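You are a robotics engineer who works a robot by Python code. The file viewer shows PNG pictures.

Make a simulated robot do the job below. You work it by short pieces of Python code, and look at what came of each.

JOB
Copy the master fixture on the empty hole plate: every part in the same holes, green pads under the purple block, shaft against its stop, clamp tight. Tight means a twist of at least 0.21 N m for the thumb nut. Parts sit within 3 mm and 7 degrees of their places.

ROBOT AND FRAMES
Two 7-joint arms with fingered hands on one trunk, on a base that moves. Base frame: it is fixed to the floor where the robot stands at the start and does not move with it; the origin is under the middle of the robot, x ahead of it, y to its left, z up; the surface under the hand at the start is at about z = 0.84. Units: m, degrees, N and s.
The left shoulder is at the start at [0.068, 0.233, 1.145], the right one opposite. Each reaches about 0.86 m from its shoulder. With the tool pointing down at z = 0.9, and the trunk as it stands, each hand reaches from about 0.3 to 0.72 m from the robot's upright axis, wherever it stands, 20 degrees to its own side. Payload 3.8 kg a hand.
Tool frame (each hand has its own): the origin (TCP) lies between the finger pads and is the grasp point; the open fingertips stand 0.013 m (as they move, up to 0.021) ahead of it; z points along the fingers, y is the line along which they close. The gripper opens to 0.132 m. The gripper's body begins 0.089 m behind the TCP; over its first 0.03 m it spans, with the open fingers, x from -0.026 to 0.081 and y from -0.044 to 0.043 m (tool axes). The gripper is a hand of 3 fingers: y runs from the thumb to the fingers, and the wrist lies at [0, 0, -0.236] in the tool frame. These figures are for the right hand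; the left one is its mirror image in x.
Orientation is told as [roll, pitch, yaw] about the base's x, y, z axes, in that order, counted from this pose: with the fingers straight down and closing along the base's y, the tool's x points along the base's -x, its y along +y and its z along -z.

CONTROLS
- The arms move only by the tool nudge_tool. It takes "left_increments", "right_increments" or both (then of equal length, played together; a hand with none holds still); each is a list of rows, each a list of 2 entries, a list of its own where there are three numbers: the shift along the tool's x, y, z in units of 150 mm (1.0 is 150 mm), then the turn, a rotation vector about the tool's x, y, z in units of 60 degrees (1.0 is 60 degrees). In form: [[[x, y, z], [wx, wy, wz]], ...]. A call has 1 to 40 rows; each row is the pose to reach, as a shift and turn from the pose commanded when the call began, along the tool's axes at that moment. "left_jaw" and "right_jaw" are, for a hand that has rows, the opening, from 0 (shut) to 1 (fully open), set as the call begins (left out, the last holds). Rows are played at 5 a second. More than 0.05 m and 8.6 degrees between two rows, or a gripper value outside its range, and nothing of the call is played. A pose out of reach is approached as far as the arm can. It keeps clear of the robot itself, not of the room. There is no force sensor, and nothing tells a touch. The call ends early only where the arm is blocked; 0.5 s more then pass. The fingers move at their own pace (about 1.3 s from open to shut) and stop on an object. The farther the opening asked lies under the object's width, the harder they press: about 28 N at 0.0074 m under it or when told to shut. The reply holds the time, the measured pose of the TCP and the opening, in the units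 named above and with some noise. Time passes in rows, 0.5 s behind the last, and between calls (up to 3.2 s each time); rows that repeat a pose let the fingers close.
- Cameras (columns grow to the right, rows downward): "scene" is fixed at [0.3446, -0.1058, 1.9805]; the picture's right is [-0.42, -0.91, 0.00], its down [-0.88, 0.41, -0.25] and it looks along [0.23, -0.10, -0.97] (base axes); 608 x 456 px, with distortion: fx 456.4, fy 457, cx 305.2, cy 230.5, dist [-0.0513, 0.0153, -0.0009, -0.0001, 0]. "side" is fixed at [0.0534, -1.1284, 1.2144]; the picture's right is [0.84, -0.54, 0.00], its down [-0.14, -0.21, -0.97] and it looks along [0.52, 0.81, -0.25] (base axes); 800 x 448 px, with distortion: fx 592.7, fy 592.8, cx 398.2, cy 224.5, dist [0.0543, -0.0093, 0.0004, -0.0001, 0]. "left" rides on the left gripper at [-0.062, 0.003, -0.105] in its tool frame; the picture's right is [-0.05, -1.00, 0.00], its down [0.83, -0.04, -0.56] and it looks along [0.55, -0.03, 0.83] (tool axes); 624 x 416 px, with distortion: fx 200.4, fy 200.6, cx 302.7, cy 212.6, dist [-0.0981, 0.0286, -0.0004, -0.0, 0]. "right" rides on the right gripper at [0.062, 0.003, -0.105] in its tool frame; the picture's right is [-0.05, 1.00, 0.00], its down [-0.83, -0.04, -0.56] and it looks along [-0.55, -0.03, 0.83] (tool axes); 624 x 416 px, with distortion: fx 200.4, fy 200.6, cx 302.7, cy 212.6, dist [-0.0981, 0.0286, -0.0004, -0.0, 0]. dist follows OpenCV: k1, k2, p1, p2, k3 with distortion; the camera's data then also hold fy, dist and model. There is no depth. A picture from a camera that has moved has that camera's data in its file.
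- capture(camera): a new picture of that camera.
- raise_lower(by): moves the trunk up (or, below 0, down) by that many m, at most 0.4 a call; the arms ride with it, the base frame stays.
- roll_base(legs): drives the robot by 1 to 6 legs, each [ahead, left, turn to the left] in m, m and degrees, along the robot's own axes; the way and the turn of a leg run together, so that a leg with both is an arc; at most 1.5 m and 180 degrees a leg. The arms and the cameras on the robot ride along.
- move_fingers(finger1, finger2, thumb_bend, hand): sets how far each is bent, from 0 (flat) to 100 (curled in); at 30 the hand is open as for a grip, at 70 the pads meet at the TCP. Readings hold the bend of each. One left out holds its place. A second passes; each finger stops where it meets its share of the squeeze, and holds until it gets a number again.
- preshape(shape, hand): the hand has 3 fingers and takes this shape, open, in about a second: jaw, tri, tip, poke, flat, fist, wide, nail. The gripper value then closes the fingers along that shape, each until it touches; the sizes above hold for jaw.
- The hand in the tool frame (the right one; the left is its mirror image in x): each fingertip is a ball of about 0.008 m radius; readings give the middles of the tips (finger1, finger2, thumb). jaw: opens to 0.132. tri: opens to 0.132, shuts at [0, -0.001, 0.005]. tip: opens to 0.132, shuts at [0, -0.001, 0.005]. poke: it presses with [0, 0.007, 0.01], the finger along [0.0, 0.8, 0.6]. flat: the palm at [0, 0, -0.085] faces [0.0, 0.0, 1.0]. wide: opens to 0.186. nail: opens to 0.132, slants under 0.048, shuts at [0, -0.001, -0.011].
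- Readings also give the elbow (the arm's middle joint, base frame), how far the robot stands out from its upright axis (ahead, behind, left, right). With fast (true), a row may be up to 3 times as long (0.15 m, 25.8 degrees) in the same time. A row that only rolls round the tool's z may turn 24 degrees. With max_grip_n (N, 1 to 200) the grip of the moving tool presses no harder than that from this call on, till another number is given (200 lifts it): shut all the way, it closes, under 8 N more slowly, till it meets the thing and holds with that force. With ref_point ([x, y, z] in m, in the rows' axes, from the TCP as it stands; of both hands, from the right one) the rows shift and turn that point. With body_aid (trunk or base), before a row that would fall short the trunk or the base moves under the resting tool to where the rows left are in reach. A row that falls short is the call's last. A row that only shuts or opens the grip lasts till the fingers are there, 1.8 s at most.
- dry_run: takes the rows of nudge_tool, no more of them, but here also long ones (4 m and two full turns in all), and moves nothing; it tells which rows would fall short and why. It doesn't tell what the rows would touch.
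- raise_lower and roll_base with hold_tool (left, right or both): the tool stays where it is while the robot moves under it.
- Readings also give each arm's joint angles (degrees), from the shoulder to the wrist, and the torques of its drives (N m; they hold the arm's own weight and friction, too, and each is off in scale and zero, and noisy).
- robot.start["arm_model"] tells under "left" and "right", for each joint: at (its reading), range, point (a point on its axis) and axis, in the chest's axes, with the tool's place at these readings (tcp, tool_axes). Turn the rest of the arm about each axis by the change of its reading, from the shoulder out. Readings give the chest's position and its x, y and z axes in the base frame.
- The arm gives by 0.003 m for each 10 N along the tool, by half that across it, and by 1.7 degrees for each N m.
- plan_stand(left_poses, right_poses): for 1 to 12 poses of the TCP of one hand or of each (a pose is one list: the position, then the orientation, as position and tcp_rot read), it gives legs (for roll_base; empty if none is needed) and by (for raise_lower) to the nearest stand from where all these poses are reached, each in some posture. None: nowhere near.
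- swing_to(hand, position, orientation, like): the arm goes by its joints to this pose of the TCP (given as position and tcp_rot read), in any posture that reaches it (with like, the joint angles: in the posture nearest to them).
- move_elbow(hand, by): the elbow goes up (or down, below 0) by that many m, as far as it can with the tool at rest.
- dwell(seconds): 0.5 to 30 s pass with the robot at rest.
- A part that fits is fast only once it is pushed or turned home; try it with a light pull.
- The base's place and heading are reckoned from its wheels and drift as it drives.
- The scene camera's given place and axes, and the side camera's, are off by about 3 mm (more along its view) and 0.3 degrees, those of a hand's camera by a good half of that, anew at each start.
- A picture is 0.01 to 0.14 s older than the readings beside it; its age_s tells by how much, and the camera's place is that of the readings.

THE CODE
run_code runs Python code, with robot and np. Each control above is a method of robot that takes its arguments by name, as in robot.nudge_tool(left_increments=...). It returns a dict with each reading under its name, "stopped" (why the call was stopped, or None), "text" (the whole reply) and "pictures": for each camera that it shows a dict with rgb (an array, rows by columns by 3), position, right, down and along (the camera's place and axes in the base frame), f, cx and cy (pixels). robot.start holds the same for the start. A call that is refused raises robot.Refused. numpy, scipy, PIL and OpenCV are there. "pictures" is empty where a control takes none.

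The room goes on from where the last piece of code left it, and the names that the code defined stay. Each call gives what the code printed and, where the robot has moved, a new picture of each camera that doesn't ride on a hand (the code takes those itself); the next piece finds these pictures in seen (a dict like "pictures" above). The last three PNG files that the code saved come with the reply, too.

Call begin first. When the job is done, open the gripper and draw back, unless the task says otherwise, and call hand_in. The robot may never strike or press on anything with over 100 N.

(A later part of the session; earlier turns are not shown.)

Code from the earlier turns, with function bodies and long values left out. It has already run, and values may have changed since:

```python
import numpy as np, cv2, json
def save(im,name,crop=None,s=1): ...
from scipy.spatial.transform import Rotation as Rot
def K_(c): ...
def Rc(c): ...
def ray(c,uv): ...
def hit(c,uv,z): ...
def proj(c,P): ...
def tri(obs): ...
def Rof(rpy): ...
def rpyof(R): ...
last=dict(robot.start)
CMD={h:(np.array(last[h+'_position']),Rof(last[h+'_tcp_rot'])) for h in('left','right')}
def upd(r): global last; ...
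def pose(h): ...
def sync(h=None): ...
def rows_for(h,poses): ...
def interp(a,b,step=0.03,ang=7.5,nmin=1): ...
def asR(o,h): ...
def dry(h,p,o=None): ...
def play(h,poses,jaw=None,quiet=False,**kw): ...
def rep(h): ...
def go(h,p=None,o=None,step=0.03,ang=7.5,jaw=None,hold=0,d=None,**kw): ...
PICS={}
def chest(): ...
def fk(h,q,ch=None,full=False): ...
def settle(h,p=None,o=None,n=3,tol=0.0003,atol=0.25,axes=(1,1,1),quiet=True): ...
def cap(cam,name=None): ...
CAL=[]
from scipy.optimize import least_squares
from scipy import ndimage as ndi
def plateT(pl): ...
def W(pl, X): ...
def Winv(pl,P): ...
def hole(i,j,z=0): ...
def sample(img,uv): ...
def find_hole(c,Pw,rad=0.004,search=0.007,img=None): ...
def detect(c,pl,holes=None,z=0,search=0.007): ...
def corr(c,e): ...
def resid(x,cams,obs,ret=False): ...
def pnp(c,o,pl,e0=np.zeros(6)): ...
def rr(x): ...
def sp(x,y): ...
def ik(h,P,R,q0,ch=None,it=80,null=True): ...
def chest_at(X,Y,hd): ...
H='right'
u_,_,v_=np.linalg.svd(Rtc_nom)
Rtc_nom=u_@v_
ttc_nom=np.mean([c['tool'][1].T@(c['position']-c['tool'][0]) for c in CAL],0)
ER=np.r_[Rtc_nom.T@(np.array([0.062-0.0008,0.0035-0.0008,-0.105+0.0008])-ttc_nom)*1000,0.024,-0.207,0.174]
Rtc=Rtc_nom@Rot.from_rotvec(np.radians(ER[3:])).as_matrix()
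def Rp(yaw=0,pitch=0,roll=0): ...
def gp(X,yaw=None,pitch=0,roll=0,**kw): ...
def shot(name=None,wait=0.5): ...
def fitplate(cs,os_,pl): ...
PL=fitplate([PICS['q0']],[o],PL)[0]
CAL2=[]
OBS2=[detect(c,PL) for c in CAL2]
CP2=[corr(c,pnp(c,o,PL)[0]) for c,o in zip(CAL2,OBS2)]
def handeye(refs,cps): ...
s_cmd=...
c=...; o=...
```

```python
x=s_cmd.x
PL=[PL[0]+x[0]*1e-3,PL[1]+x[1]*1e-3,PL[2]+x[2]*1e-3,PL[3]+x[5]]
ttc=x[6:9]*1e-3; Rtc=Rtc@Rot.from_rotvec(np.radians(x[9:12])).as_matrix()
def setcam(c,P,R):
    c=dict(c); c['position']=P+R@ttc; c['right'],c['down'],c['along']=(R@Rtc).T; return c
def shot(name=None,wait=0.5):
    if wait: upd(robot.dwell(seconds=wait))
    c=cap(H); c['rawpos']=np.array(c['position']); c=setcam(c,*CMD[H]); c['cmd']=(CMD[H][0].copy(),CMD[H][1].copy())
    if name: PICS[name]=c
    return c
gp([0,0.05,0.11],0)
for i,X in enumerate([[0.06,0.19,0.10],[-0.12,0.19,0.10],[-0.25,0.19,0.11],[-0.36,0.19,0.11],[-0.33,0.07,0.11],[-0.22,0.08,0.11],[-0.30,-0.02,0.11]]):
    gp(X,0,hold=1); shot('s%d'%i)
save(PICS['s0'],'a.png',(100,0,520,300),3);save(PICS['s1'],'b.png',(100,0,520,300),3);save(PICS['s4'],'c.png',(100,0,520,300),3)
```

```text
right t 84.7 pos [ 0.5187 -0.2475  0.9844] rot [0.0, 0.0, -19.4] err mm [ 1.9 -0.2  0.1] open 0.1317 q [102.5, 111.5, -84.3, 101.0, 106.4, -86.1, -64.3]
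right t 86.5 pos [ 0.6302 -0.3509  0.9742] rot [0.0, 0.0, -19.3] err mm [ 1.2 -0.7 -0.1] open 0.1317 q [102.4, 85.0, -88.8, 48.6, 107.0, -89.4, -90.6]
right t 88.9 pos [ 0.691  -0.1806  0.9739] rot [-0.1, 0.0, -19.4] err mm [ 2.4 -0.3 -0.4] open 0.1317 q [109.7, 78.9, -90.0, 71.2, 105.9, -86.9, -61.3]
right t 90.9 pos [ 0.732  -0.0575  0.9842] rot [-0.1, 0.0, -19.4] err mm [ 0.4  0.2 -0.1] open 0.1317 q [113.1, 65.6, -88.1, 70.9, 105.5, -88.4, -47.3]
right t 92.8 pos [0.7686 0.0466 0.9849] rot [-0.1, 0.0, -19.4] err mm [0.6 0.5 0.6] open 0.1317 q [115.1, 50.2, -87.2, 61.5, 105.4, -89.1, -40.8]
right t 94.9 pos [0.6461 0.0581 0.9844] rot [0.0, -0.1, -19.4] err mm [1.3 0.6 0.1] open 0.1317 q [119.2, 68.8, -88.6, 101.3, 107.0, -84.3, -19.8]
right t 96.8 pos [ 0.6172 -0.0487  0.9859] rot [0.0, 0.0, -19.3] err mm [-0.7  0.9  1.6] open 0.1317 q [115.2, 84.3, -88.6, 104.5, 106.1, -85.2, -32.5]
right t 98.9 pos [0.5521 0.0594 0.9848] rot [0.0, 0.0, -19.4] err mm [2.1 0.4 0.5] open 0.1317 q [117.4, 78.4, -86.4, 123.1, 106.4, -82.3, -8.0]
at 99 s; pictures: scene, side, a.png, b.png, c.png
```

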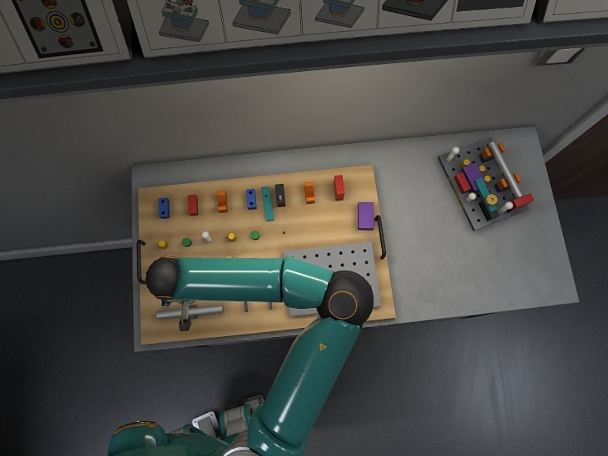

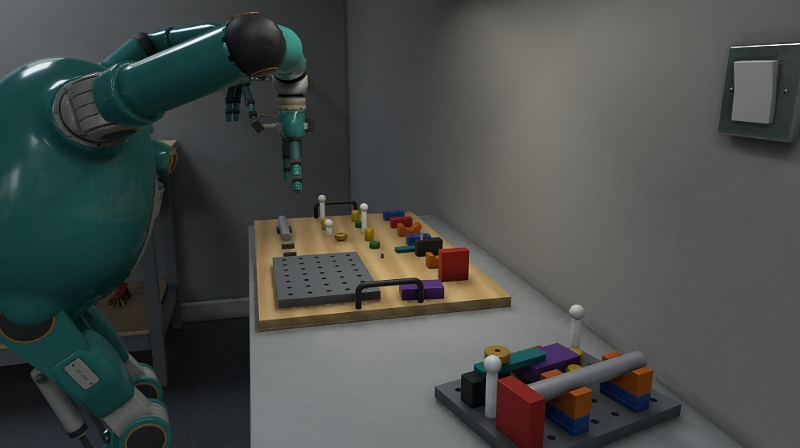

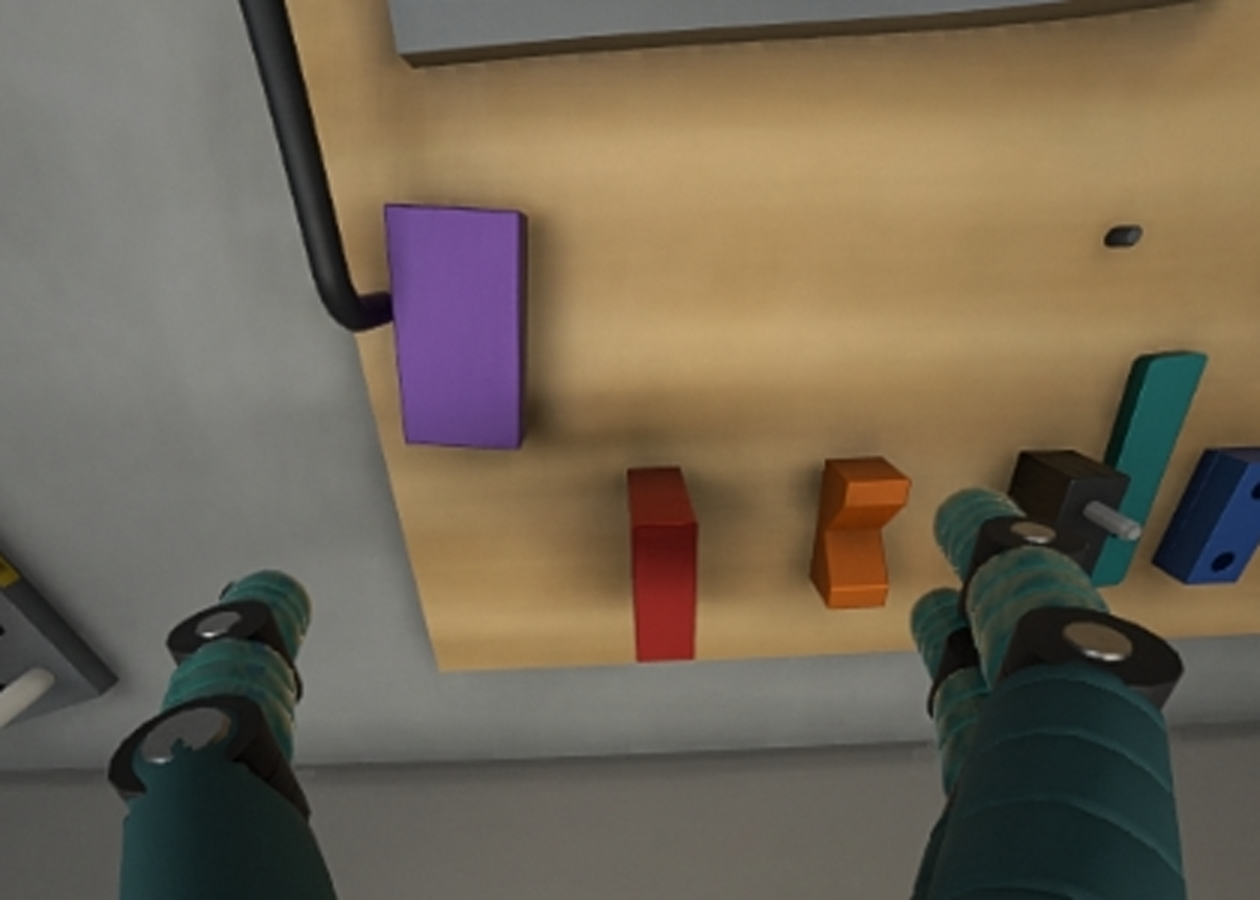

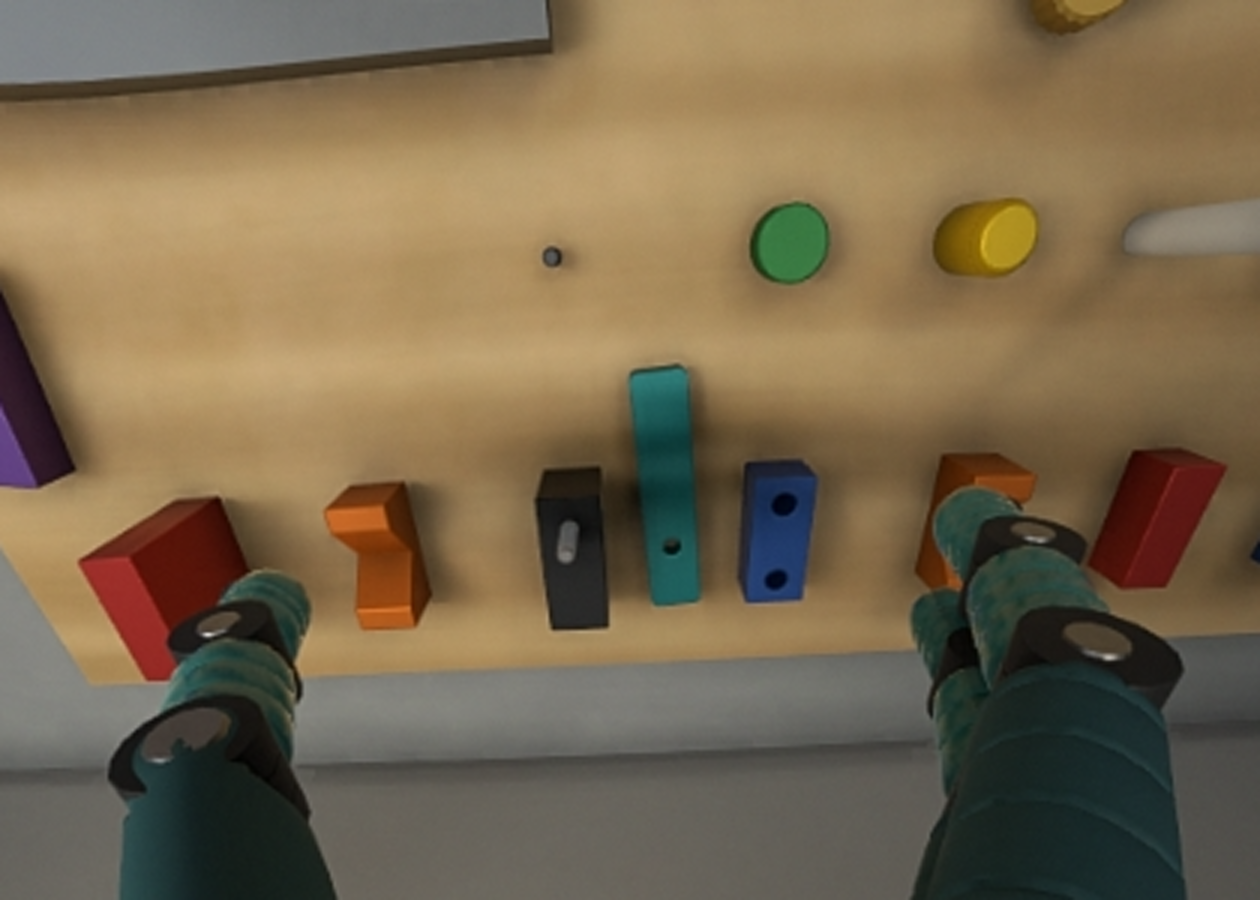

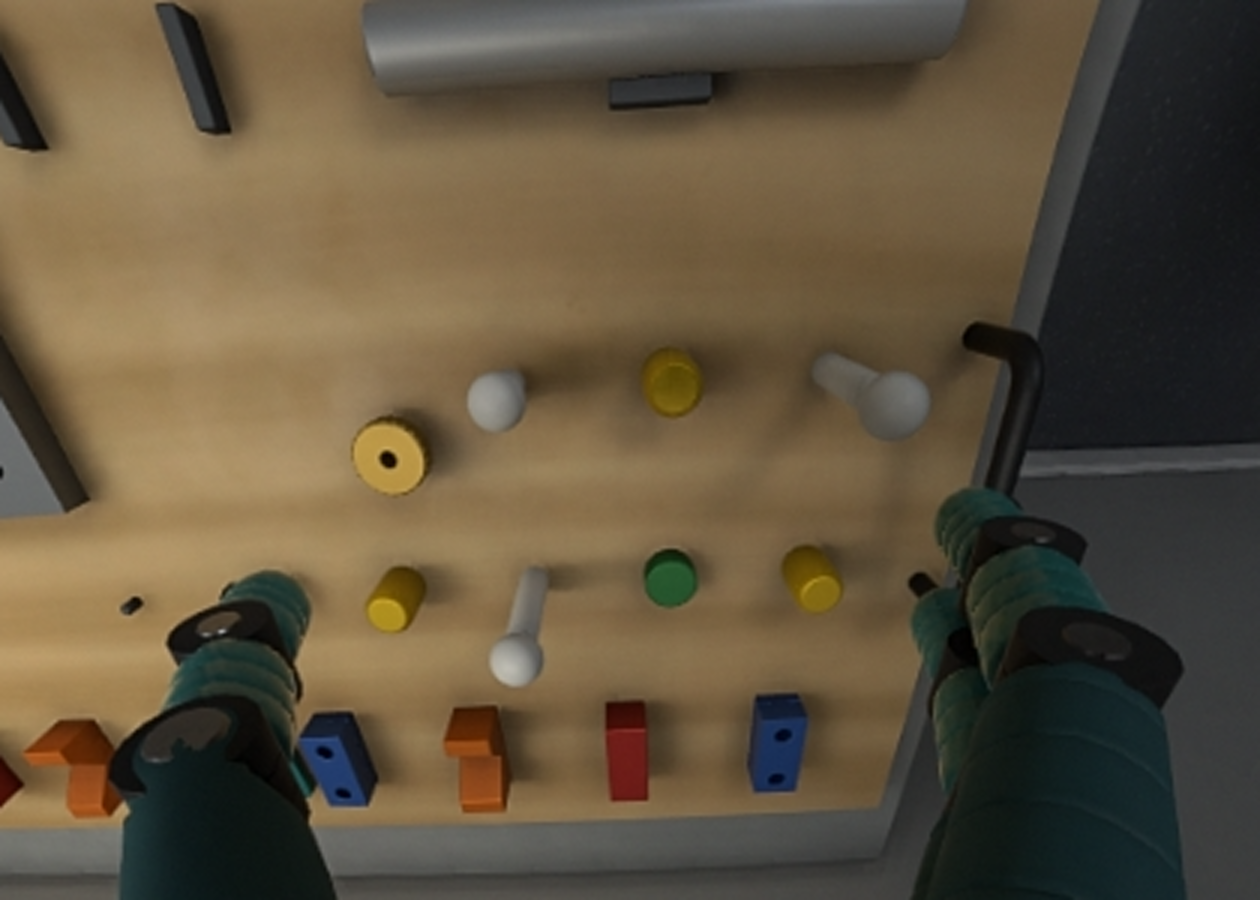

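```python
from scipy.spatial import ConvexHull
def toplate(c,pl):
    o,R=plateT(pl); c2=dict(c); c2['position']=(np.array(c['position'])-o)@R; c2['right'],c2['down'],c2['along']=(R.T@Rc(c)).T; return c2
c=PICS['m3']
pts=[(6,0,(381,43)),(5,0,(467,55)),(1,0,(774,108)),(0,1,(803,194)),(5,4,(491,311)),(2,4,(640,324))]
o=[(a,b,np.array(uv)/2-0.25,0) for a,b,uv in pts]
ML,e=fitplate([c],[o],[0.53,-0.71,0.855,180]); print(ML,e)
MC={}
for n in ['m1','m2','m3','m4','m5','m6']:
    c=PICS[n]; o=detect(c,ML,search=0.006)
    good=[(0,1),(0,2),(0,3),(0,4),(1,0),(1,2),(2,3),(2,4),(3,3),(3,4),(4,1),(4,2),(5,0),(6,0),(5,2),(5,3),(5,4)]
    o=[a for a in o if (a[0],a[1]) in good]
    if len(o)>=5:
        X=W(ML,np.array([hole(i,j) for i,j,_,_ in o])); U=np.array([a[2] for a in o])
        s=least_squares(lambda e:np.r_[(proj(corr(c,e),X)-U).ravel(),(e[3:]-ER[3:])*1.0],np.zeros(6),loss='soft_l1',f_scale=0.2)
        print(n,len(o),np.round(s.x,2),np.std(s.fun)); MC[n]=toplate(corr(c,s.x),ML)
    else: print(n,len(o))
# ---- primitives (mm) -> dict(V: vertices for occlusion, edges fn)
def Rz(a): return cv2.Rodrigues(np.array([0,0,np.radians(a)]))[0]
def prism(poly,y0,y1):  # polygon in (x,z), extruded along y ; convex
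    return ('poly',np.array([[a,y,b] for y in (y0,y1) for a,b in poly],float))
def box(x0,x1,y0,y1,z0,z1): return prism([(x0,z0),(x1,z0),(x1,z1),(x0,z1)],y0,y1)
def cyl(r,z0,z1,x=0,y=0,r1=None): return ('cyl',np.array([x,y,z0,z1,r,r if r1 is None else r1],float))
def sph(r,z,x=0,y=0): return ('sph',np.array([x,y,z,r],float))
def prim_planes(pr):
    k,v=pr
    if k=='poly': V=v
    elif k=='cyl':
        th=np.linspace(0,2*np.pi,20,endpoint=False); V=np.array([[v[0]+r*np.cos(t),v[1]+r*np.sin(t),z] for z,r in ((v[2],v[4]),(v[3],v[5])) for t in th])
    else:
        V=np.array([[v[0]+v[3]*np.cos(t)*np.cos(f),v[1]+v[3]*np.sin(t)*np.cos(f),v[2]+v[3]*np.sin(f)] for t in np.linspace(0,2*np.pi,12,endpoint=False) for f in np.linspace(-1.5,1.5,7)])
    return ConvexHull(V).equations
def prim_edges(pr,eye,ns=10):
    # returns points, tangents (local frame), fixed count
    k,v=pr; P=[];T=[]; s=(np.arange(ns)+0.5)/ns*0.8+0.1
    if k=='poly':
        n=len(v)//2
        for i in range(n):
            for a,b in ((i,(i+1)%n),(n+i,n+(i+1)%n),(i,n+i)):
                P.append(v[a]+s[:,None]*(v[b]-v[a])); T.append(np.tile(v[b]-v[a],(ns,1)))
    elif k=='cyl':
        th=np.linspace(0,2*np.pi,28,endpoint=False); D=np.c_[np.cos(th),np.sin(th),0*th]
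        for z,r in ((v[2],v[4]),(v[3],v[5])):
            P.append(np.array([v[0],v[1],z])+r*D); T.append(np.c_[-np.sin(th),np.cos(th),0*th])
        e=eye[:2]-v[:2]; d=np.linalg.norm(e); a0=np.arctan2(e[1],e[0]); da=np.arccos(min(1,v[4]/max(d,1e-6)))
        for a in (a0+da,a0-da):
            A=np.array([v[0]+v[4]*np.cos(a),v[1]+v[4]*np.sin(a),v[2]]);B=np.array([v[0]+v[5]*np.cos(a),v[1]+v[5]*np.sin(a),v[3]])
            P.append(A+s[:,None]*(B-A)); T.append(np.tile(B-A,(ns,1)))
    elif k=='sph':
        e=eye-v[:3]; d=np.linalg.norm(e); e=e/d; a=np.cross(e,[0.3,0.9,0.1]);a/=np.linalg.norm(a);b=np.cross(e,a)
        th=np.linspace(0,2*np.pi,32,endpoint=False); r=v[3]*np.sqrt(1-(v[3]/d)**2)
        P.append(v[:3]+e*v[3]**2/d+r*(np.cos(th)[:,None]*a+np.sin(th)[:,None]*b)); T.append(-np.sin(th)[:,None]*a+np.cos(th)[:,None]*b)
    P=np.vstack(P);T=np.vstack(T); return P,T/np.maximum(np.linalg.norm(T,axis=1),1e-9)[:,None]
def occluded(P,eye,planes,eps=0.25):
    D=eye-P; L=np.linalg.norm(D,axis=1); D=D/L[:,None]
    a=P@planes[:,:3].T+planes[:,3]+eps; b=D@planes[:,:3].T
    with np.errstate(divide='ignore',invalid='ignore'): t=-a/b
    t0=np.max(np.where(b<-1e-9,t,0),1); t0=np.maximum(t0,0); t1=np.min(np.where(b>1e-9,t,1e9),1); t1=np.minimum(t1,L)
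    par=np.any((np.abs(b)<=1e-9)&(a>0),1)
    return (t1>t0)&~par
def obj_pts(ob,c):
    prims,t,R=ob; eye=R.T@(np.array(c['position'])*1000-t)
    PT=[prim_edges(p_,eye) for p_ in prims]
    return np.vstack([a for a,b in PT])@R.T+t,np.vstack([b for a,b in PT])@R.T
def vis_mask(P,c,obs,eps=0.25):
    m=np.ones(len(P),bool); eye=np.array(c['position'])*1000
    for prims,t,R in obs:
        for p_ in prims: m&=~occluded((P-t)@R,R.T@(eye-t),prim_planes(p_),eps)
    q=(P-eye)@Rc(c); m&=(q[:,2]>10)&(np.abs(q[:,0]/q[:,2])<1.8)&(np.abs(q[:,1]/q[:,2])<1.3)
    return m
def edge_search(c,uv,nrm,rad,thr=6):
    img=c.get('imgf')
    if img is None: img=c['imgf']=c['rgb'].astype(np.float32)
    s=np.arange(-rad-1.5,rad+1.51,0.25); tn=np.c_[-nrm[:,1],nrm[:,0]]
    prof=0
    for o in (-1,0,1):
        q=uv[:,None,:]+nrm[:,None,:]*s[None,:,None]+tn[:,None,:]*o*0.8
        prof=prof+np.stack([sample(img[...,k],q) for k in range(3)],-1)/3
    g=np.linalg.norm(ndi.gaussian_filter1d(prof,2.2,axis=1,order=1)*4,axis=2)
    w=np.exp(-0.5*(s/(rad*0.8))**2); pk=(g>=np.roll(g,1,1))&(g>np.roll(g,-1,1))&(np.abs(s)<=rad)
    k=np.argmax(np.where(pk,g*w,0),1); k=np.clip(k,1,len(s)-2); i=np.arange(len(k))
    a,b,d=g[i,k-1],g[i,k],g[i,k+1]; off=s[k]+0.25*0.5*(a-d)/np.minimum(a-2*b+d,-1e-6)
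    ok=pk[i,k]&(b>thr)&(uv[:,0]>4)&(uv[:,0]<img.shape[1]-5)&(uv[:,1]>4)&(uv[:,1]<img.shape[0]-5)
    return off,ok,b
def fit(model,x0,cams,others=(),prior=None,rads=(4,2.5,1.5,1.2),verbose=True,occl=None):
    x=np.array(x0,float); x0=x.copy()
    for rad in rads:
        data=[]
        for c in cams:
            ob=model(x); P,T=obj_pts(ob,c); m=vis_mask(P,c,[ob]+list(others))
            if occl is not None: m&=vis_mask(P,c,occl(c),eps=0)
            if m.sum()<1: continue
            uv=proj(c,P[m]*1e-3); tv=proj(c,(P[m]+0.2*T[m])*1e-3)-uv; tv/=np.maximum(np.linalg.norm(tv,axis=1),1e-9)[:,None]; nr=np.c_[-tv[:,1],tv[:,0]]
            off,ok,g=edge_search(c,uv,nr,rad); idx=np.where(m)[0][ok]
            if len(idx): data.append((c,idx,(uv+nr*off[:,None])[ok],nr[ok],np.sqrt(np.minimum(g[ok],30)/30)))
        def f(x):
            ob=model(x); out=[]
            for c,idx,tu,nr,w in data:
                out.append(np.sum((proj(c,obj_pts(ob,c)[0][idx]*1e-3)-tu)*nr,1)*w)
            out.append((x-x0)*(0.02 if prior is None else 0.3/np.array(prior)))
            return np.concatenate(out)
        s=least_squares(f,x,loss='cauchy',f_scale=rad*0.25,diff_step=None,x_scale=1,max_nfev=15); x=s.x
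    r=s.fun[:-len(x)]
    if verbose: print(np.round(x,2),'n',len(r),'mad %.2f'%np.median(np.abs(r)),'inl %.2f'%np.mean(np.abs(r)<0.5))
    return x
def overlay(c,obs,crop=None,s=4,hidden=False,center=None,half=60):
    if center is not None:
        u=proj(c,np.array(center)*1e-3); h_,w_=c['rgb'].shape[:2]
        x0=int(np.clip(u[0]-half,0,w_-2*half));y0=int(np.clip(u[1]-half,0,h_-2*half)); crop=(x0,y0,x0+2*half,y0+2*half)
    crop=crop or (0,0,c['rgb'].shape[1],c['rgb'].shape[0])
    a=cv2.resize(c['rgb'][crop[1]:crop[3],crop[0]:crop[2]],None,fx=s,fy=s,interpolation=cv2.INTER_CUBIC).copy()
    for ob in obs:
        P,T=obj_pts(ob,c); m=vis_mask(P,c,obs)
        for pts_,col in ((P[m],(255,0,255)),(P[~m] if hidden else [],(0,255,255))):
            if len(pts_)==0: continue
            for u in proj(c,pts_*1e-3):
                q=((u-np.array(crop[:2])+0.5)*s-0.5)
                if np.all(np.abs(q)<5000): cv2.circle(a,(int(round(q[0])),int(round(q[1]))),1,col,-1)
    return a
def mt(obs):
    return tri([(MC[n],np.array(uv)) for n,uv in obs])[0]*1000
def u2(x,y): return (x/2-0.25,y/2-0.25)
def u3(x,y): return (100+x/3-1/3,y/3-1/3)
print('purple',mt([('m3',u2(754,163)),('m2',u2(788,203)),('m6',u3(841,511)),('m5',u3(769,600))]),mt([('m3',u2(723,253)),('m2',u2(721,262)),('m6',u3(799,597)),('m5',u3(682,624))]),mt([('m3',u2(574,138)),('m6',u3(653,469)),('m5',u3(731,452))]))
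print('nut',mt([('m3',u2(447,208)),('m2',u2(529,49)),('m6',u3(513,515)),('m5',u3(639,384))]))
print('redlow',mt([('m3',u2(749,88)),('m2',u2(811,134)),('m6',u3(838,440)),('m5',u3(809,553))]))
print('redtall',mt([('m3',u2(400,388)),('m2',u2(313,241)),('m6',u3(371,713)),('m5',u3(266,392))]))
print('orange',mt([('m3',u2(516,384)),('m2',u2(460,299)),('m6',u3(521,727)),('m5',u3(389,540))]))
print('black',mt([('m3',u2(340,137)),('m6',u3(400,425)),('m5',u3(618,203))]))
print('strap',mt([('m3',u2(635,182)),('m2',u2(703,157)),('m6',u3(716,517)),('m5',u3(722,531))]))
print('yellow',mt([('m3',u2(669,264)),('m2',u2(670,251)),('m6',u3(735,603)),('m5',u3(640,590))]))
print('tall',mt([('m3',u2(377,285)),('m2',u2(377,80)),('m6',u3(400,585)),('m5',u3(490,326))]))
print('short',mt([('m3',u2(544,90)),('m6',u3(635,416)),('m5',u3(751,408))]))
print('shaft end',mt([('m3',u2(436,345)),('m2',u2(391,211)),('m6',u3(436,665))]),mt([('m3',u2(746,369)),('m2',u2(686,378)),('m6',u3(814,739))]))
```

```text
[np.float64(0.5345546671927026), np.float64(-0.7114861654957153), np.float64(0.8576948334550837), np.float64(176.28962054336768)] 0.15967301408373605
m1 9 [ 0.31  1.14  0.58  0.02 -0.05 -0.1 ] 0.10753117213836962
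m2 10 [ 2.1   1.54 -1.77 -0.17 -0.16 -0.31] 0.176810804394331
m3 13 [ 0.32 -0.16 -0.13 -0.02 -0.04 -0.09] 0.1277357715413825
m4 7 [-0.12  0.81 -1.33 -0.06  0.02 -0.17] 0.12397977496435679
m5 7 [-0.05  1.35  0.34 -0.05 -0.03  0.03] 0.07855602277592252
m6 13 [-0.16  0.5  -1.02 -0.06 -0.03 -0.14] 0.08776438404351061
purple [-48.1071 -49.2161  31.8197] [-50.5519 -11.479   29.3015] [ 19.9534 -48.7853  34.4639]
nut [ 59.8332 -30.1642  54.3635]
redlow [-39.1825 -69.4302  21.7556]
redtall [99.306  67.4603 56.395 ]
orange [40.5491 68.4238 47.5099]
black [100.5528 -39.5912  30.9642]
strap [ -4.1786 -39.3718  40.2375]
yellow [-29.3664   0.2159  25.5855]
tall [90.1101 -0.3273 60.3695]
short [ 29.9547 -60.0467  27.4679]
shaft end [78.0846 43.1225 47.9194] [-79.4666  40.9433  49.2158]
at 99 s; pictures: none, as the robot has not moved
```

```python
I3=np.eye(3)
def OB(prims,x=0,y=0,z=0,yaw=0,R=None): return (prims,np.array([x,y,z],float),Rz(yaw) if R is None else R)
def cbox(L,Wd,z0,z1): return box(-L/2,L/2,-Wd/2,Wd/2,z0,z1)
def vblock(L,Wd,Hh,vw,vd): return [prism([(-L/2,0),(0,0),(0,Hh-vd),(-vw/2,Hh),(-L/2,Hh)],-Wd/2,Wd/2),prism([(L/2,0),(0,0),(0,Hh-vd),(vw/2,Hh),(L/2,Hh)],-Wd/2,Wd/2)]
RX=Rot.from_euler('y',90,degrees=True).as_matrix()
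M={}
M['purple']=(lambda x:OB([cbox(x[3],x[4],x[5],x[6])],x[0],x[1],0,x[2]),[-15,-30,0,68,38,10,31])
M['redlow']=(lambda x:OB([cbox(x[2],x[3],0,x[4])],x[0],x[1]),[-15,-60,48,18,22])
M['redtall']=(lambda x:OB([cbox(x[2],x[3],0,x[4])],x[0],x[1],0,90),[90,45,48,18,58])
M['black']=(lambda x:OB([cbox(x[2],x[3],0,x[4])],x[0],x[1]),[75,-30,50,20,31])
M['blue1']=(lambda x:OB([cbox(x[2],x[3],0,x[4])],x[0],x[1],0,90),[30,45,48,20,18])
M['blue2']=(M['blue1'][0],[-60,45,48,20,18])
M['or1']=(lambda x:OB(vblock(x[2],x[3],x[4],x[5],x[5]/2),x[0],x[1],18,90),[30,45,48,20,28,30])
M['or2']=(M['or1'][0],[-60,45,48,20,28,30])
M['strap']=(lambda x:OB([box(-x[0],x[1],-x[2]/2,x[2]/2,x[3],x[4])],60,-30,0,x[5]),[65,22,19,31,40,0])
M['nut']=(lambda x:OB([cyl(x[2],x[3],x[4])],x[0],x[1]),[60,-30,13,45,54])
for n,(a,b) in dict(y1=(-30,0),y2=(0,0),y3=(-60,-30)).items(): M[n]=(lambda x:OB([cyl(x[2],0,x[3]-1.5),cyl(x[2],x[3]-1.5,x[3],r1=x[2]-1.5)],x[0],x[1]),[a,b,9,26])
for n,(a,b,hh) in dict(p1=(90,0,60),p2=(-90,-60,60),p3=(30,-60,28)).items(): M[n]=(lambda x:OB([cyl(x[2],0,x[4]-5),sph(x[3],x[4])],x[0],x[1]),[a,b,5.5,9,hh])
M['shaft']=(lambda x:OB([cyl(x[0],x[1],x[2])],0,x[3],x[4],R=RX),[10,-80,80,45,46])
MX={k:np.array(v[1],float) for k,v in M.items()}
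cams=[MC[k] for k in ('m2','m3','m4','m5','m6')]
for rep_ in range(2):
    for k in M:
        if rep_: print(k,end=' ')
        MX[k]=fit(M[k][0],MX[k],cams,[M[j][0](MX[j]) for j in M if j!=k],verbose=bool(rep_),rads=(3,2) if rep_==0 else (2,1.2))
allm=[M[j][0](MX[j]) for j in M]
save(overlay(MC['m3'],allm,(160,0,480,210),4),'a.png');save(overlay(MC['m5'],allm,(180,20,400,260),5),'b.png')
```

```text
purple [-15.2  -30.06   0.06  68.04  38.38  11.1   31.8 ] n 282 mad 0.15 inl 0.90
redlow [-15.12 -59.89  49.35  19.64  21.73] n 390 mad 0.19 inl 0.86
redtall [90.2  45.03 49.54 19.32 54.92] n 299 mad 0.17 inl 0.95
black [ 74.69 -30.15  51.36  21.14  32.85] n 243 mad 0.17 inl 0.91
blue1 [29.91 27.31 13.5  21.71 19.14] n 232 mad 0.11 inl 0.92
blue2 [-60.21  45.38  49.77  21.51  19.28] n 245 mad 0.10 inl 0.96
or1 [30.02 45.09 50.25 21.91 27.91 31.84] n 757 mad 0.18 inl 0.86
or2 [-60.47  45.65  50.09  22.13  27.33  32.01] n 751 mad 0.17 inl 0.90
strap [64.66 25.73 19.34 31.97 40.18  0.05] n 257 mad 0.19 inl 0.86
nut [ 60.29 -30.23  13.76  46.25  54.83] n 255 mad 0.24 inl 0.80
y1 [-29.71  -0.08   7.98  27.86] n 451 mad 0.22 inl 0.77
y2 [ 0.14 -0.03  7.9  27.72] n 390 mad 0.19 inl 0.76
y3 [-59.75 -31.15   8.96  27.14] n 418 mad 0.32 inl 0.66
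p1 [89.94 -0.04  5.99  9.37 60.19] n 246 mad 0.13 inl 0.88
p2 [-90.69 -59.97   5.92   9.46  59.59] n 242 mad 0.22 inl 0.86
p3 [ 29.95 -60.04   5.81   9.25  28.49] n 228 mad 0.16 inl 0.85
shaft [  9.87 -79.45  78.62  45.02  44.51] n 216 mad 0.15 inl 0.92
at 99 s; pictures: a.png, b.png
```

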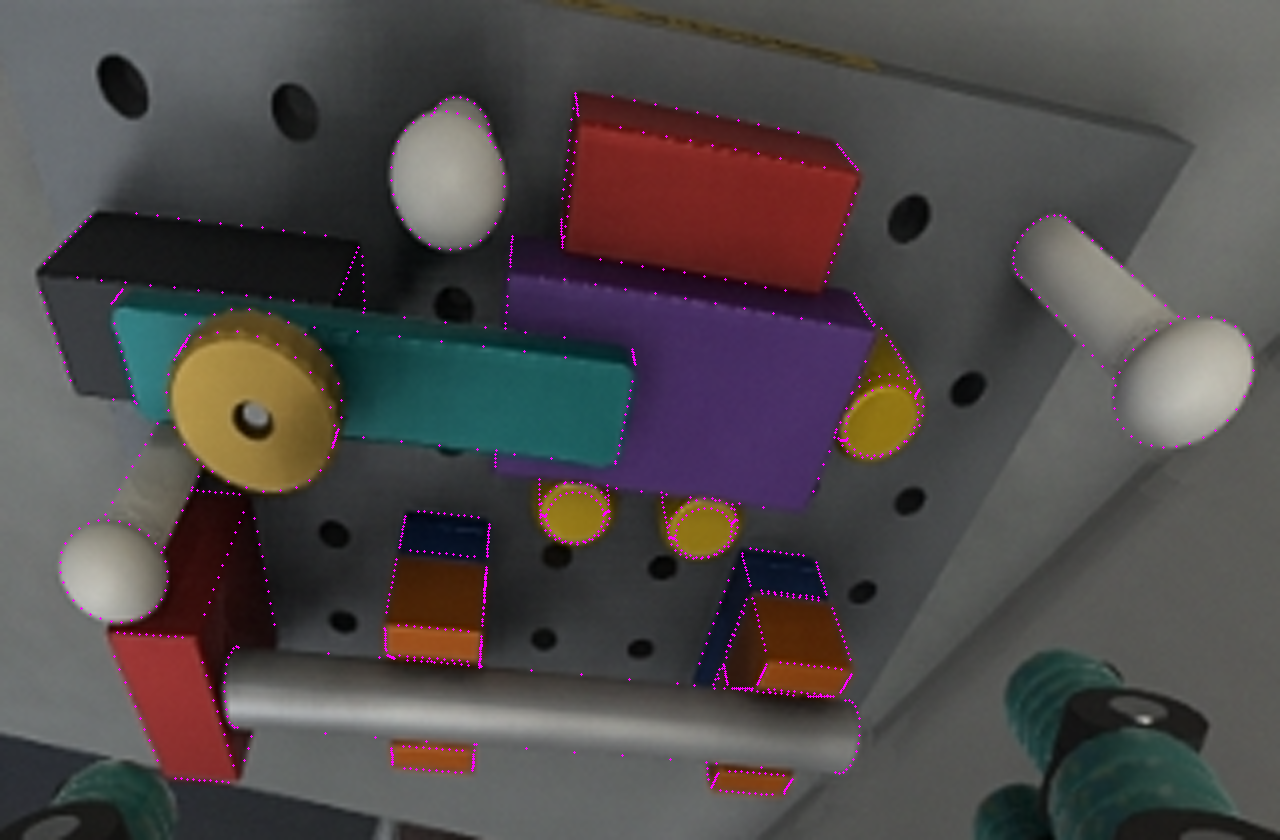

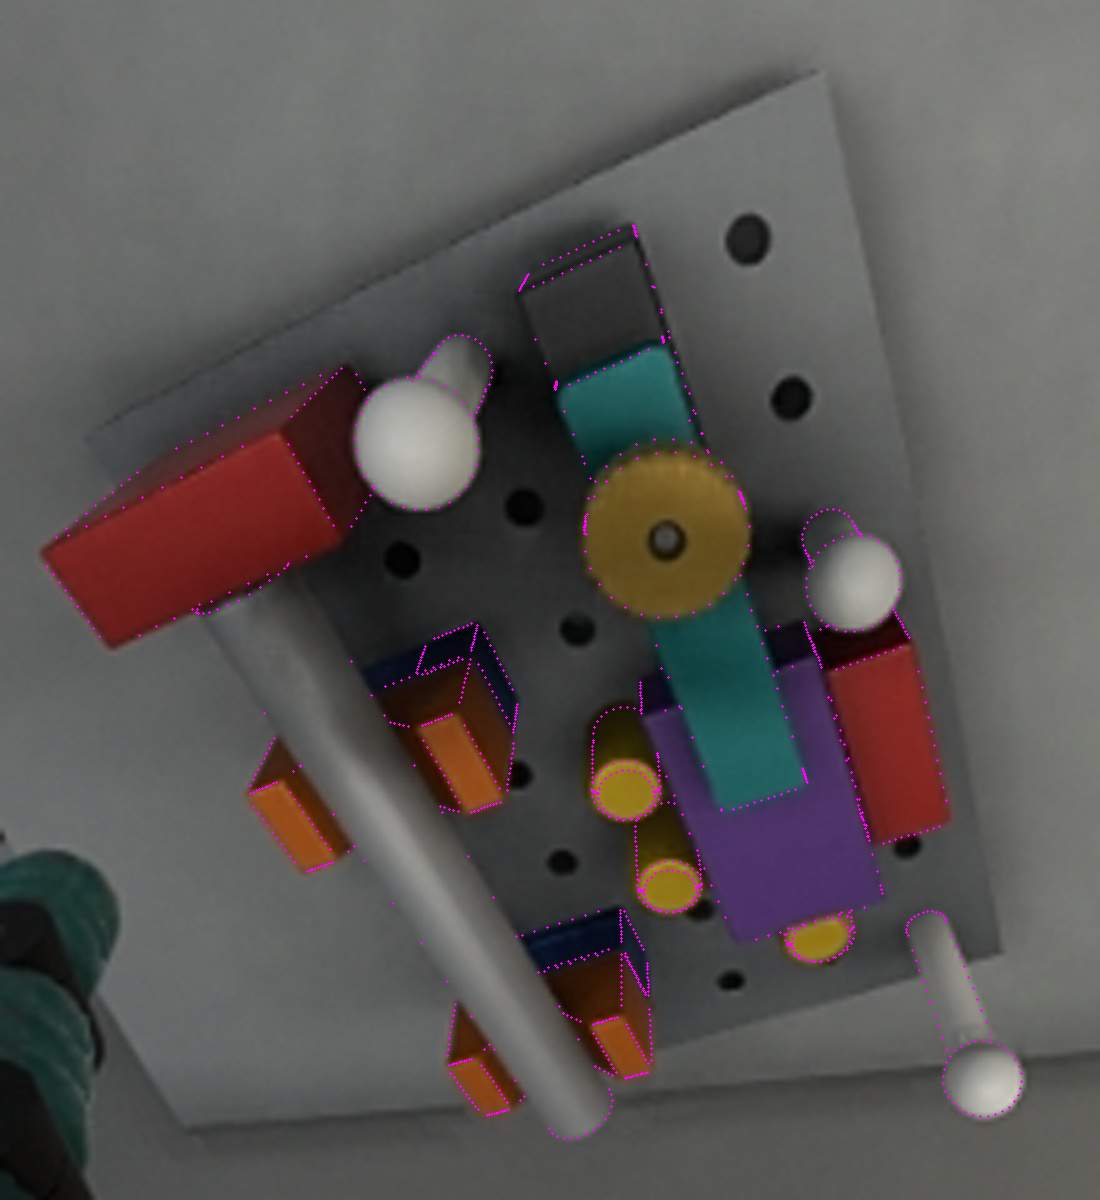

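```python
SC={k:toplate(PICS[k],PL) for k in ['s%d'%i for i in range(7)]}
SH=dict(blue=[cbox(50,22,0,20)],redlow=[cbox(50,20,0,22)],redtall=[cbox(50,20,0,55)],black=[cbox(52,22,0,32),cyl(3,32,52,x=-15)],
        orange=vblock(50,22,26,32,16),purple=[cbox(68,38.5,0,20)],strap=[box(-65,25,-10,10,0,8)],nut=[cyl(14,6,15)],
        yellow=[cyl(9,0,26),cyl(9,26,28,r1=7)],green=[cyl(10,0,12)],tall=[cyl(6,0,55),sph(9.5,60)],short=[cyl(6,0,23),sph(9.5,28)])
TP=dict(blueL=('blue',-404,220,90),redlow=('redlow',-329,220,90),orangeL=('orange',-254,220,90),blueR=('blue',-180,220,90),strap=('strap',-139,224,90),black=('black',-105,220,90),
        orangeR=('orange',-30,220,90),redtall=('redtall',45,220,90),purple=('purple',106,144,87),y1=('yellow',-406,124,0),g1=('green',-350,124,0),tA=('tall',-290,123,0),y2=('yellow',-234,123,0),g2=('green',-177,124,0),
        tB=('tall',-405,43,0),y3=('yellow',-350,44,0),sh=('short',-292,45,0),nut=('nut',-247,65,0))
def tp_model(kind): return lambda x:OB(SH[kind],x[0],x[1],x[2],x[3])
def good_cams(P,cs,maxd=300):
    out=[]
    for c in cs:
        u=proj(c,np.array(P)*1e-3)
        if np.linalg.norm(np.array(P)-c['position']*1000)<maxd and 30<u[0]<594 and 15<u[1]<340 and (u[1]<150 or 215<u[0]<395): out.append(c)
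    return out
TX={}
for k,(kind,a,b,yw) in TP.items():
    cs=good_cams([a,b,0],SC.values()); print(k,len(cs),end=' ')
    TX[k]=fit(tp_model(kind),[a,b,-15,yw],cs,rads=(5,3,2,1.2))
allt=[tp_model(TP[k][0])(TX[k]) for k in TX]
save(overlay(SC['s1'],allt,(100,0,520,260),3),'a.png');save(overlay(SC['s4'],allt,(100,40,520,300),3),'b.png')
```

```text
blueL 1 [-405.1   225.14  -17.85   90.8 ] n 85 mad 0.09 inl 0.93
redlow 2 [-329.97  225.03  -17.65   89.74] n 161 mad 0.21 inl 0.83
orangeL 3 [-254.68  224.76  -16.6    90.09] n 597 mad 0.17 inl 0.91
blueR 3 [-180.11  224.2   -16.13   89.81] n 260 mad 0.22 inl 0.86
strap 1 [-141.71  228.96  -14.63   93.69] n 83 mad 0.23 inl 0.88
black 1 [-104.77  225.24  -19.01   90.  ] n 149 mad 0.16 inl 0.90
orangeR 2 [-30.25 223.78 -15.27  90.11] n 392 mad 0.12 inl 0.93
redtall 1 [ 44.64 225.3  -18.01  90.49] n 90 mad 0.08 inl 0.98
purple 1 [105.68 147.84 -17.04  82.48] n 65 mad 0.20 inl 0.83
y1 3 [-408.85  128.35  -16.25   -5.76] n 312 mad 0.29 inl 0.71
g1 3 [-350.99  128.89  -16.83    9.87] n 171 mad 0.33 inl 0.60
tA 6 [-293.79  129.62  -16.22   -7.12] n 320 mad 0.17 inl 0.84
y2 5 [-235.62  128.34  -16.01    0.48] n 495 mad 0.48 inl 0.53
g2 4 [-177.49  129.19  -16.7    10.76] n 238 mad 0.38 inl 0.66
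tB 3 [-410.51   49.71  -16.68   -9.41] n 186 mad 0.19 inl 0.94
y3 3 [-351.31   48.93  -15.05    1.83] n 349 mad 0.26 inl 0.76
sh 3 [-293.67   50.    -16.66   -8.7 ] n 142 mad 0.21 inl 0.88
nut 3 [-247.39   69.25  -17.06   -1.02] n 184 mad 0.30 inl 0.70
at 99 s; pictures: a.png, b.png
```

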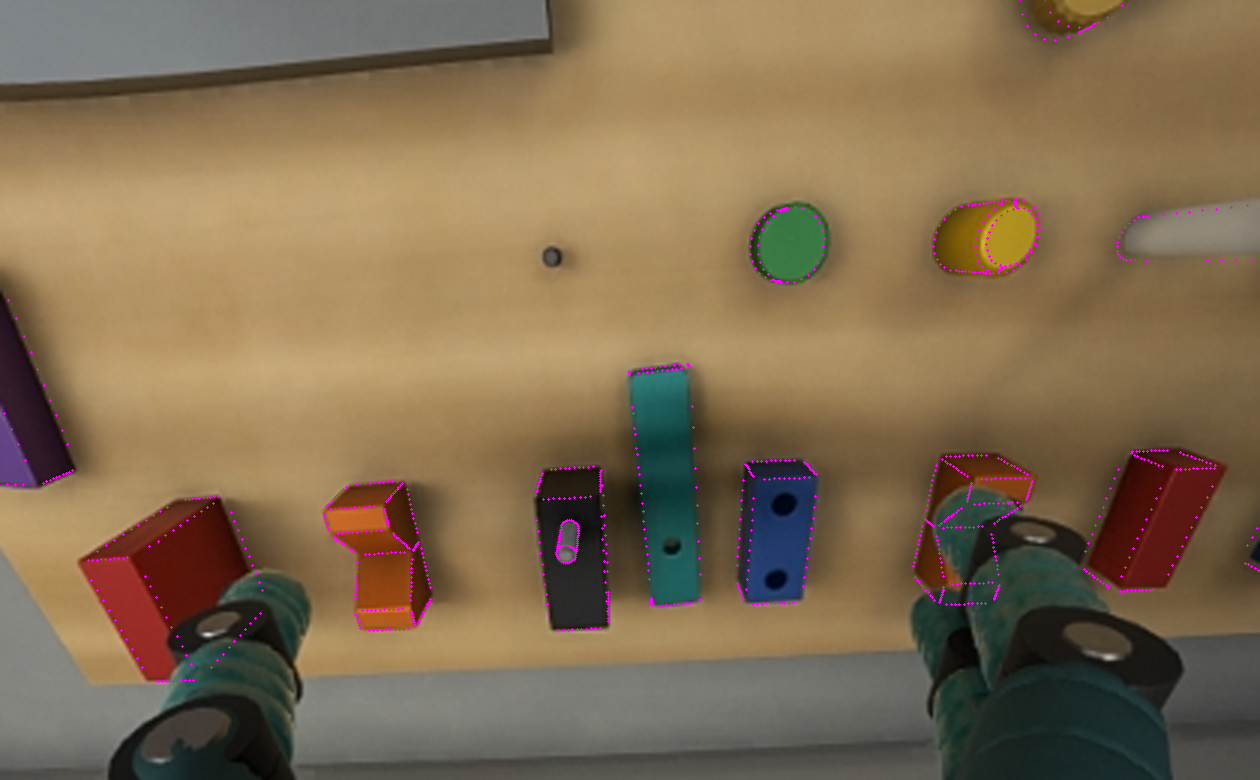

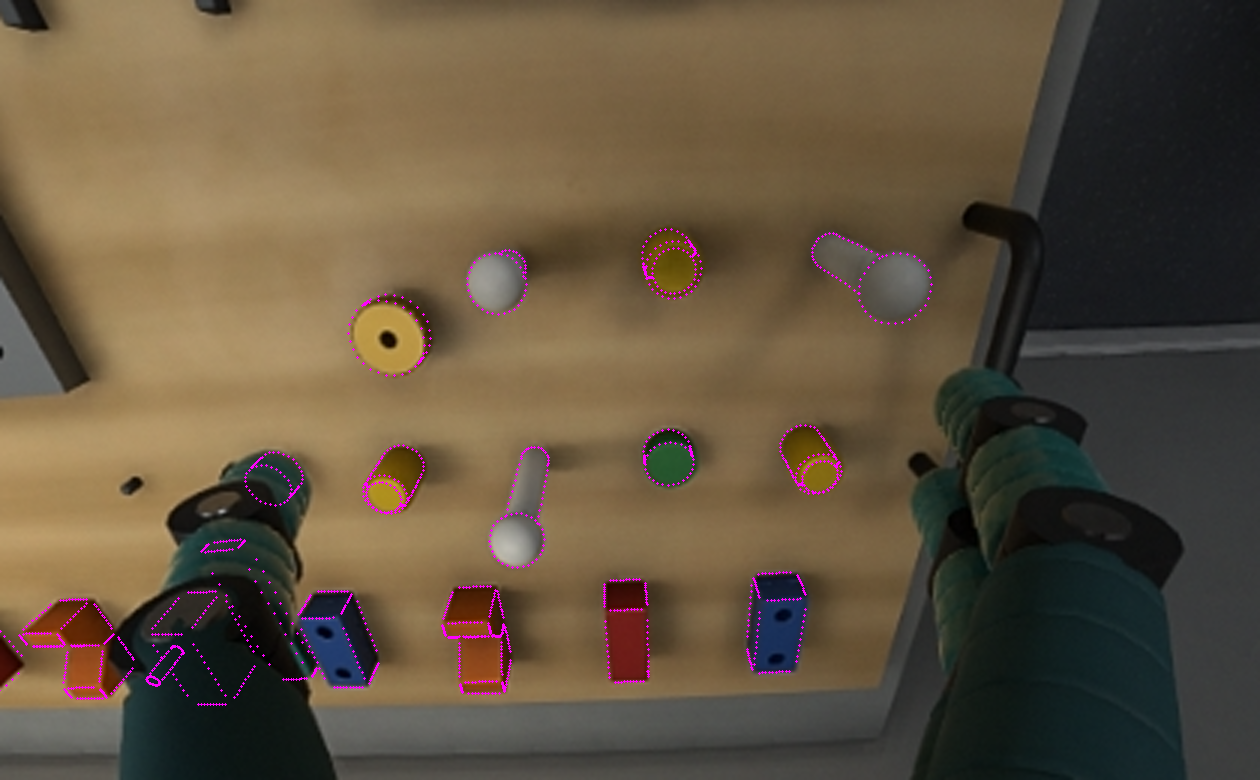

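```python
gp([-0.2,0.0,0.14],0)
gp([0.14,-0.04,0.12],-100)
def grip(w,n=1,**kw):
    return play(H,[CMD[H]]*n,jaw=min(1,max(0,w/0.132)),quiet=True,**kw)
def tips(): return np.array(last[H+'_fingertips'])*1000
ims=[];ims2=[]
for shp in ['jaw','tri','tip','nail']:
    upd(robot.preshape(shape=shp,hand=H))
    for w in (0.04,0.02):
        grip(w,3); upd(robot.dwell(seconds=0.7))
        print(shp,w,last[H+'_opening'],last[H+'_bend'],tips().round(1).tolist())
    s_=cap('side'); u=proj(s_,CMD[H][0]).astype(int)
    ims.append(cv2.resize(s_['rgb'][u[1]-110:u[1]+30,u[0]-60:u[0]+60],None,fx=3,fy=3,interpolation=cv2.INTER_CUBIC)); ims2.append(cap(H)['rgb'][130:416,170:450])
save(np.hstack(ims),'a.png'); save(np.hstack(ims2),'b.png',None,1.4)
```

```text
right t 100.7 pos [ 0.5359 -0.042   1.0137] rot [0.1, 0.0, -19.4] err mm [ 0.2 -0.  -0.6] open 0.1317 q [115.3, 95.2, -83.5, 121.4, 109.1, -88.2, -25.5]
right t 103.8 pos [ 0.3861 -0.3503  0.9925] rot [-0.2, 0.0, -119.3] err mm [ 0.6 -0.7 -1.8] open 0.1317 q [108.7, 130.9, -95.3, 97.5, 105.3, -88.5, 12.3]
jaw 0.04 0.041 [58.0, 58.0, 58.0] [[12.4, 27.7, 5.0], [-12.0, 27.9, 5.0], [-0.4, -28.1, 3.5]]
jaw 0.02 0.0185 [64.0, 64.0, 64.0] [[12.1, 16.7, 4.7], [-12.0, 16.5, 4.9], [0.3, -18.7, 3.5]]
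tri 0.04 0.0415 [58.0, 58.0, 57.0] [[12.2, 28.4, 4.7], [-12.6, 28.4, 5.4], [-0.7, -29.3, 4.1]]
tri 0.02 0.0207 [64.0, 64.0, 64.0] [[12.6, 18.1, 4.6], [-12.2, 17.7, 5.2], [0.2, -18.8, 4.2]]
tip 0.04 0.04 [58.0, 58.0, 58.0] [[11.7, 27.7, 5.0], [-12.2, 28.2, 5.0], [-0.2, -30.0, 4.6]]
tip 0.02 0.0202 [64.0, 64.0, 64.0] [[11.8, 17.6, 5.1], [-12.3, 17.5, 4.6], [-0.1, -19.1, 4.9]]
nail 0.04 0.0395 [62.0, 62.0, 45.0] [[11.6, 27.5, -10.3], [-12.6, 26.9, -11.3], [0.1, -28.7, -12.3]]
nail 0.02 0.0194 [70.0, 70.0, 53.0] [[12.0, 18.0, -10.9], [-11.9, 17.9, -10.4], [-0.2, -19.9, -11.6]]
at 130 s; pictures: scene, side, a.png, b.png
```

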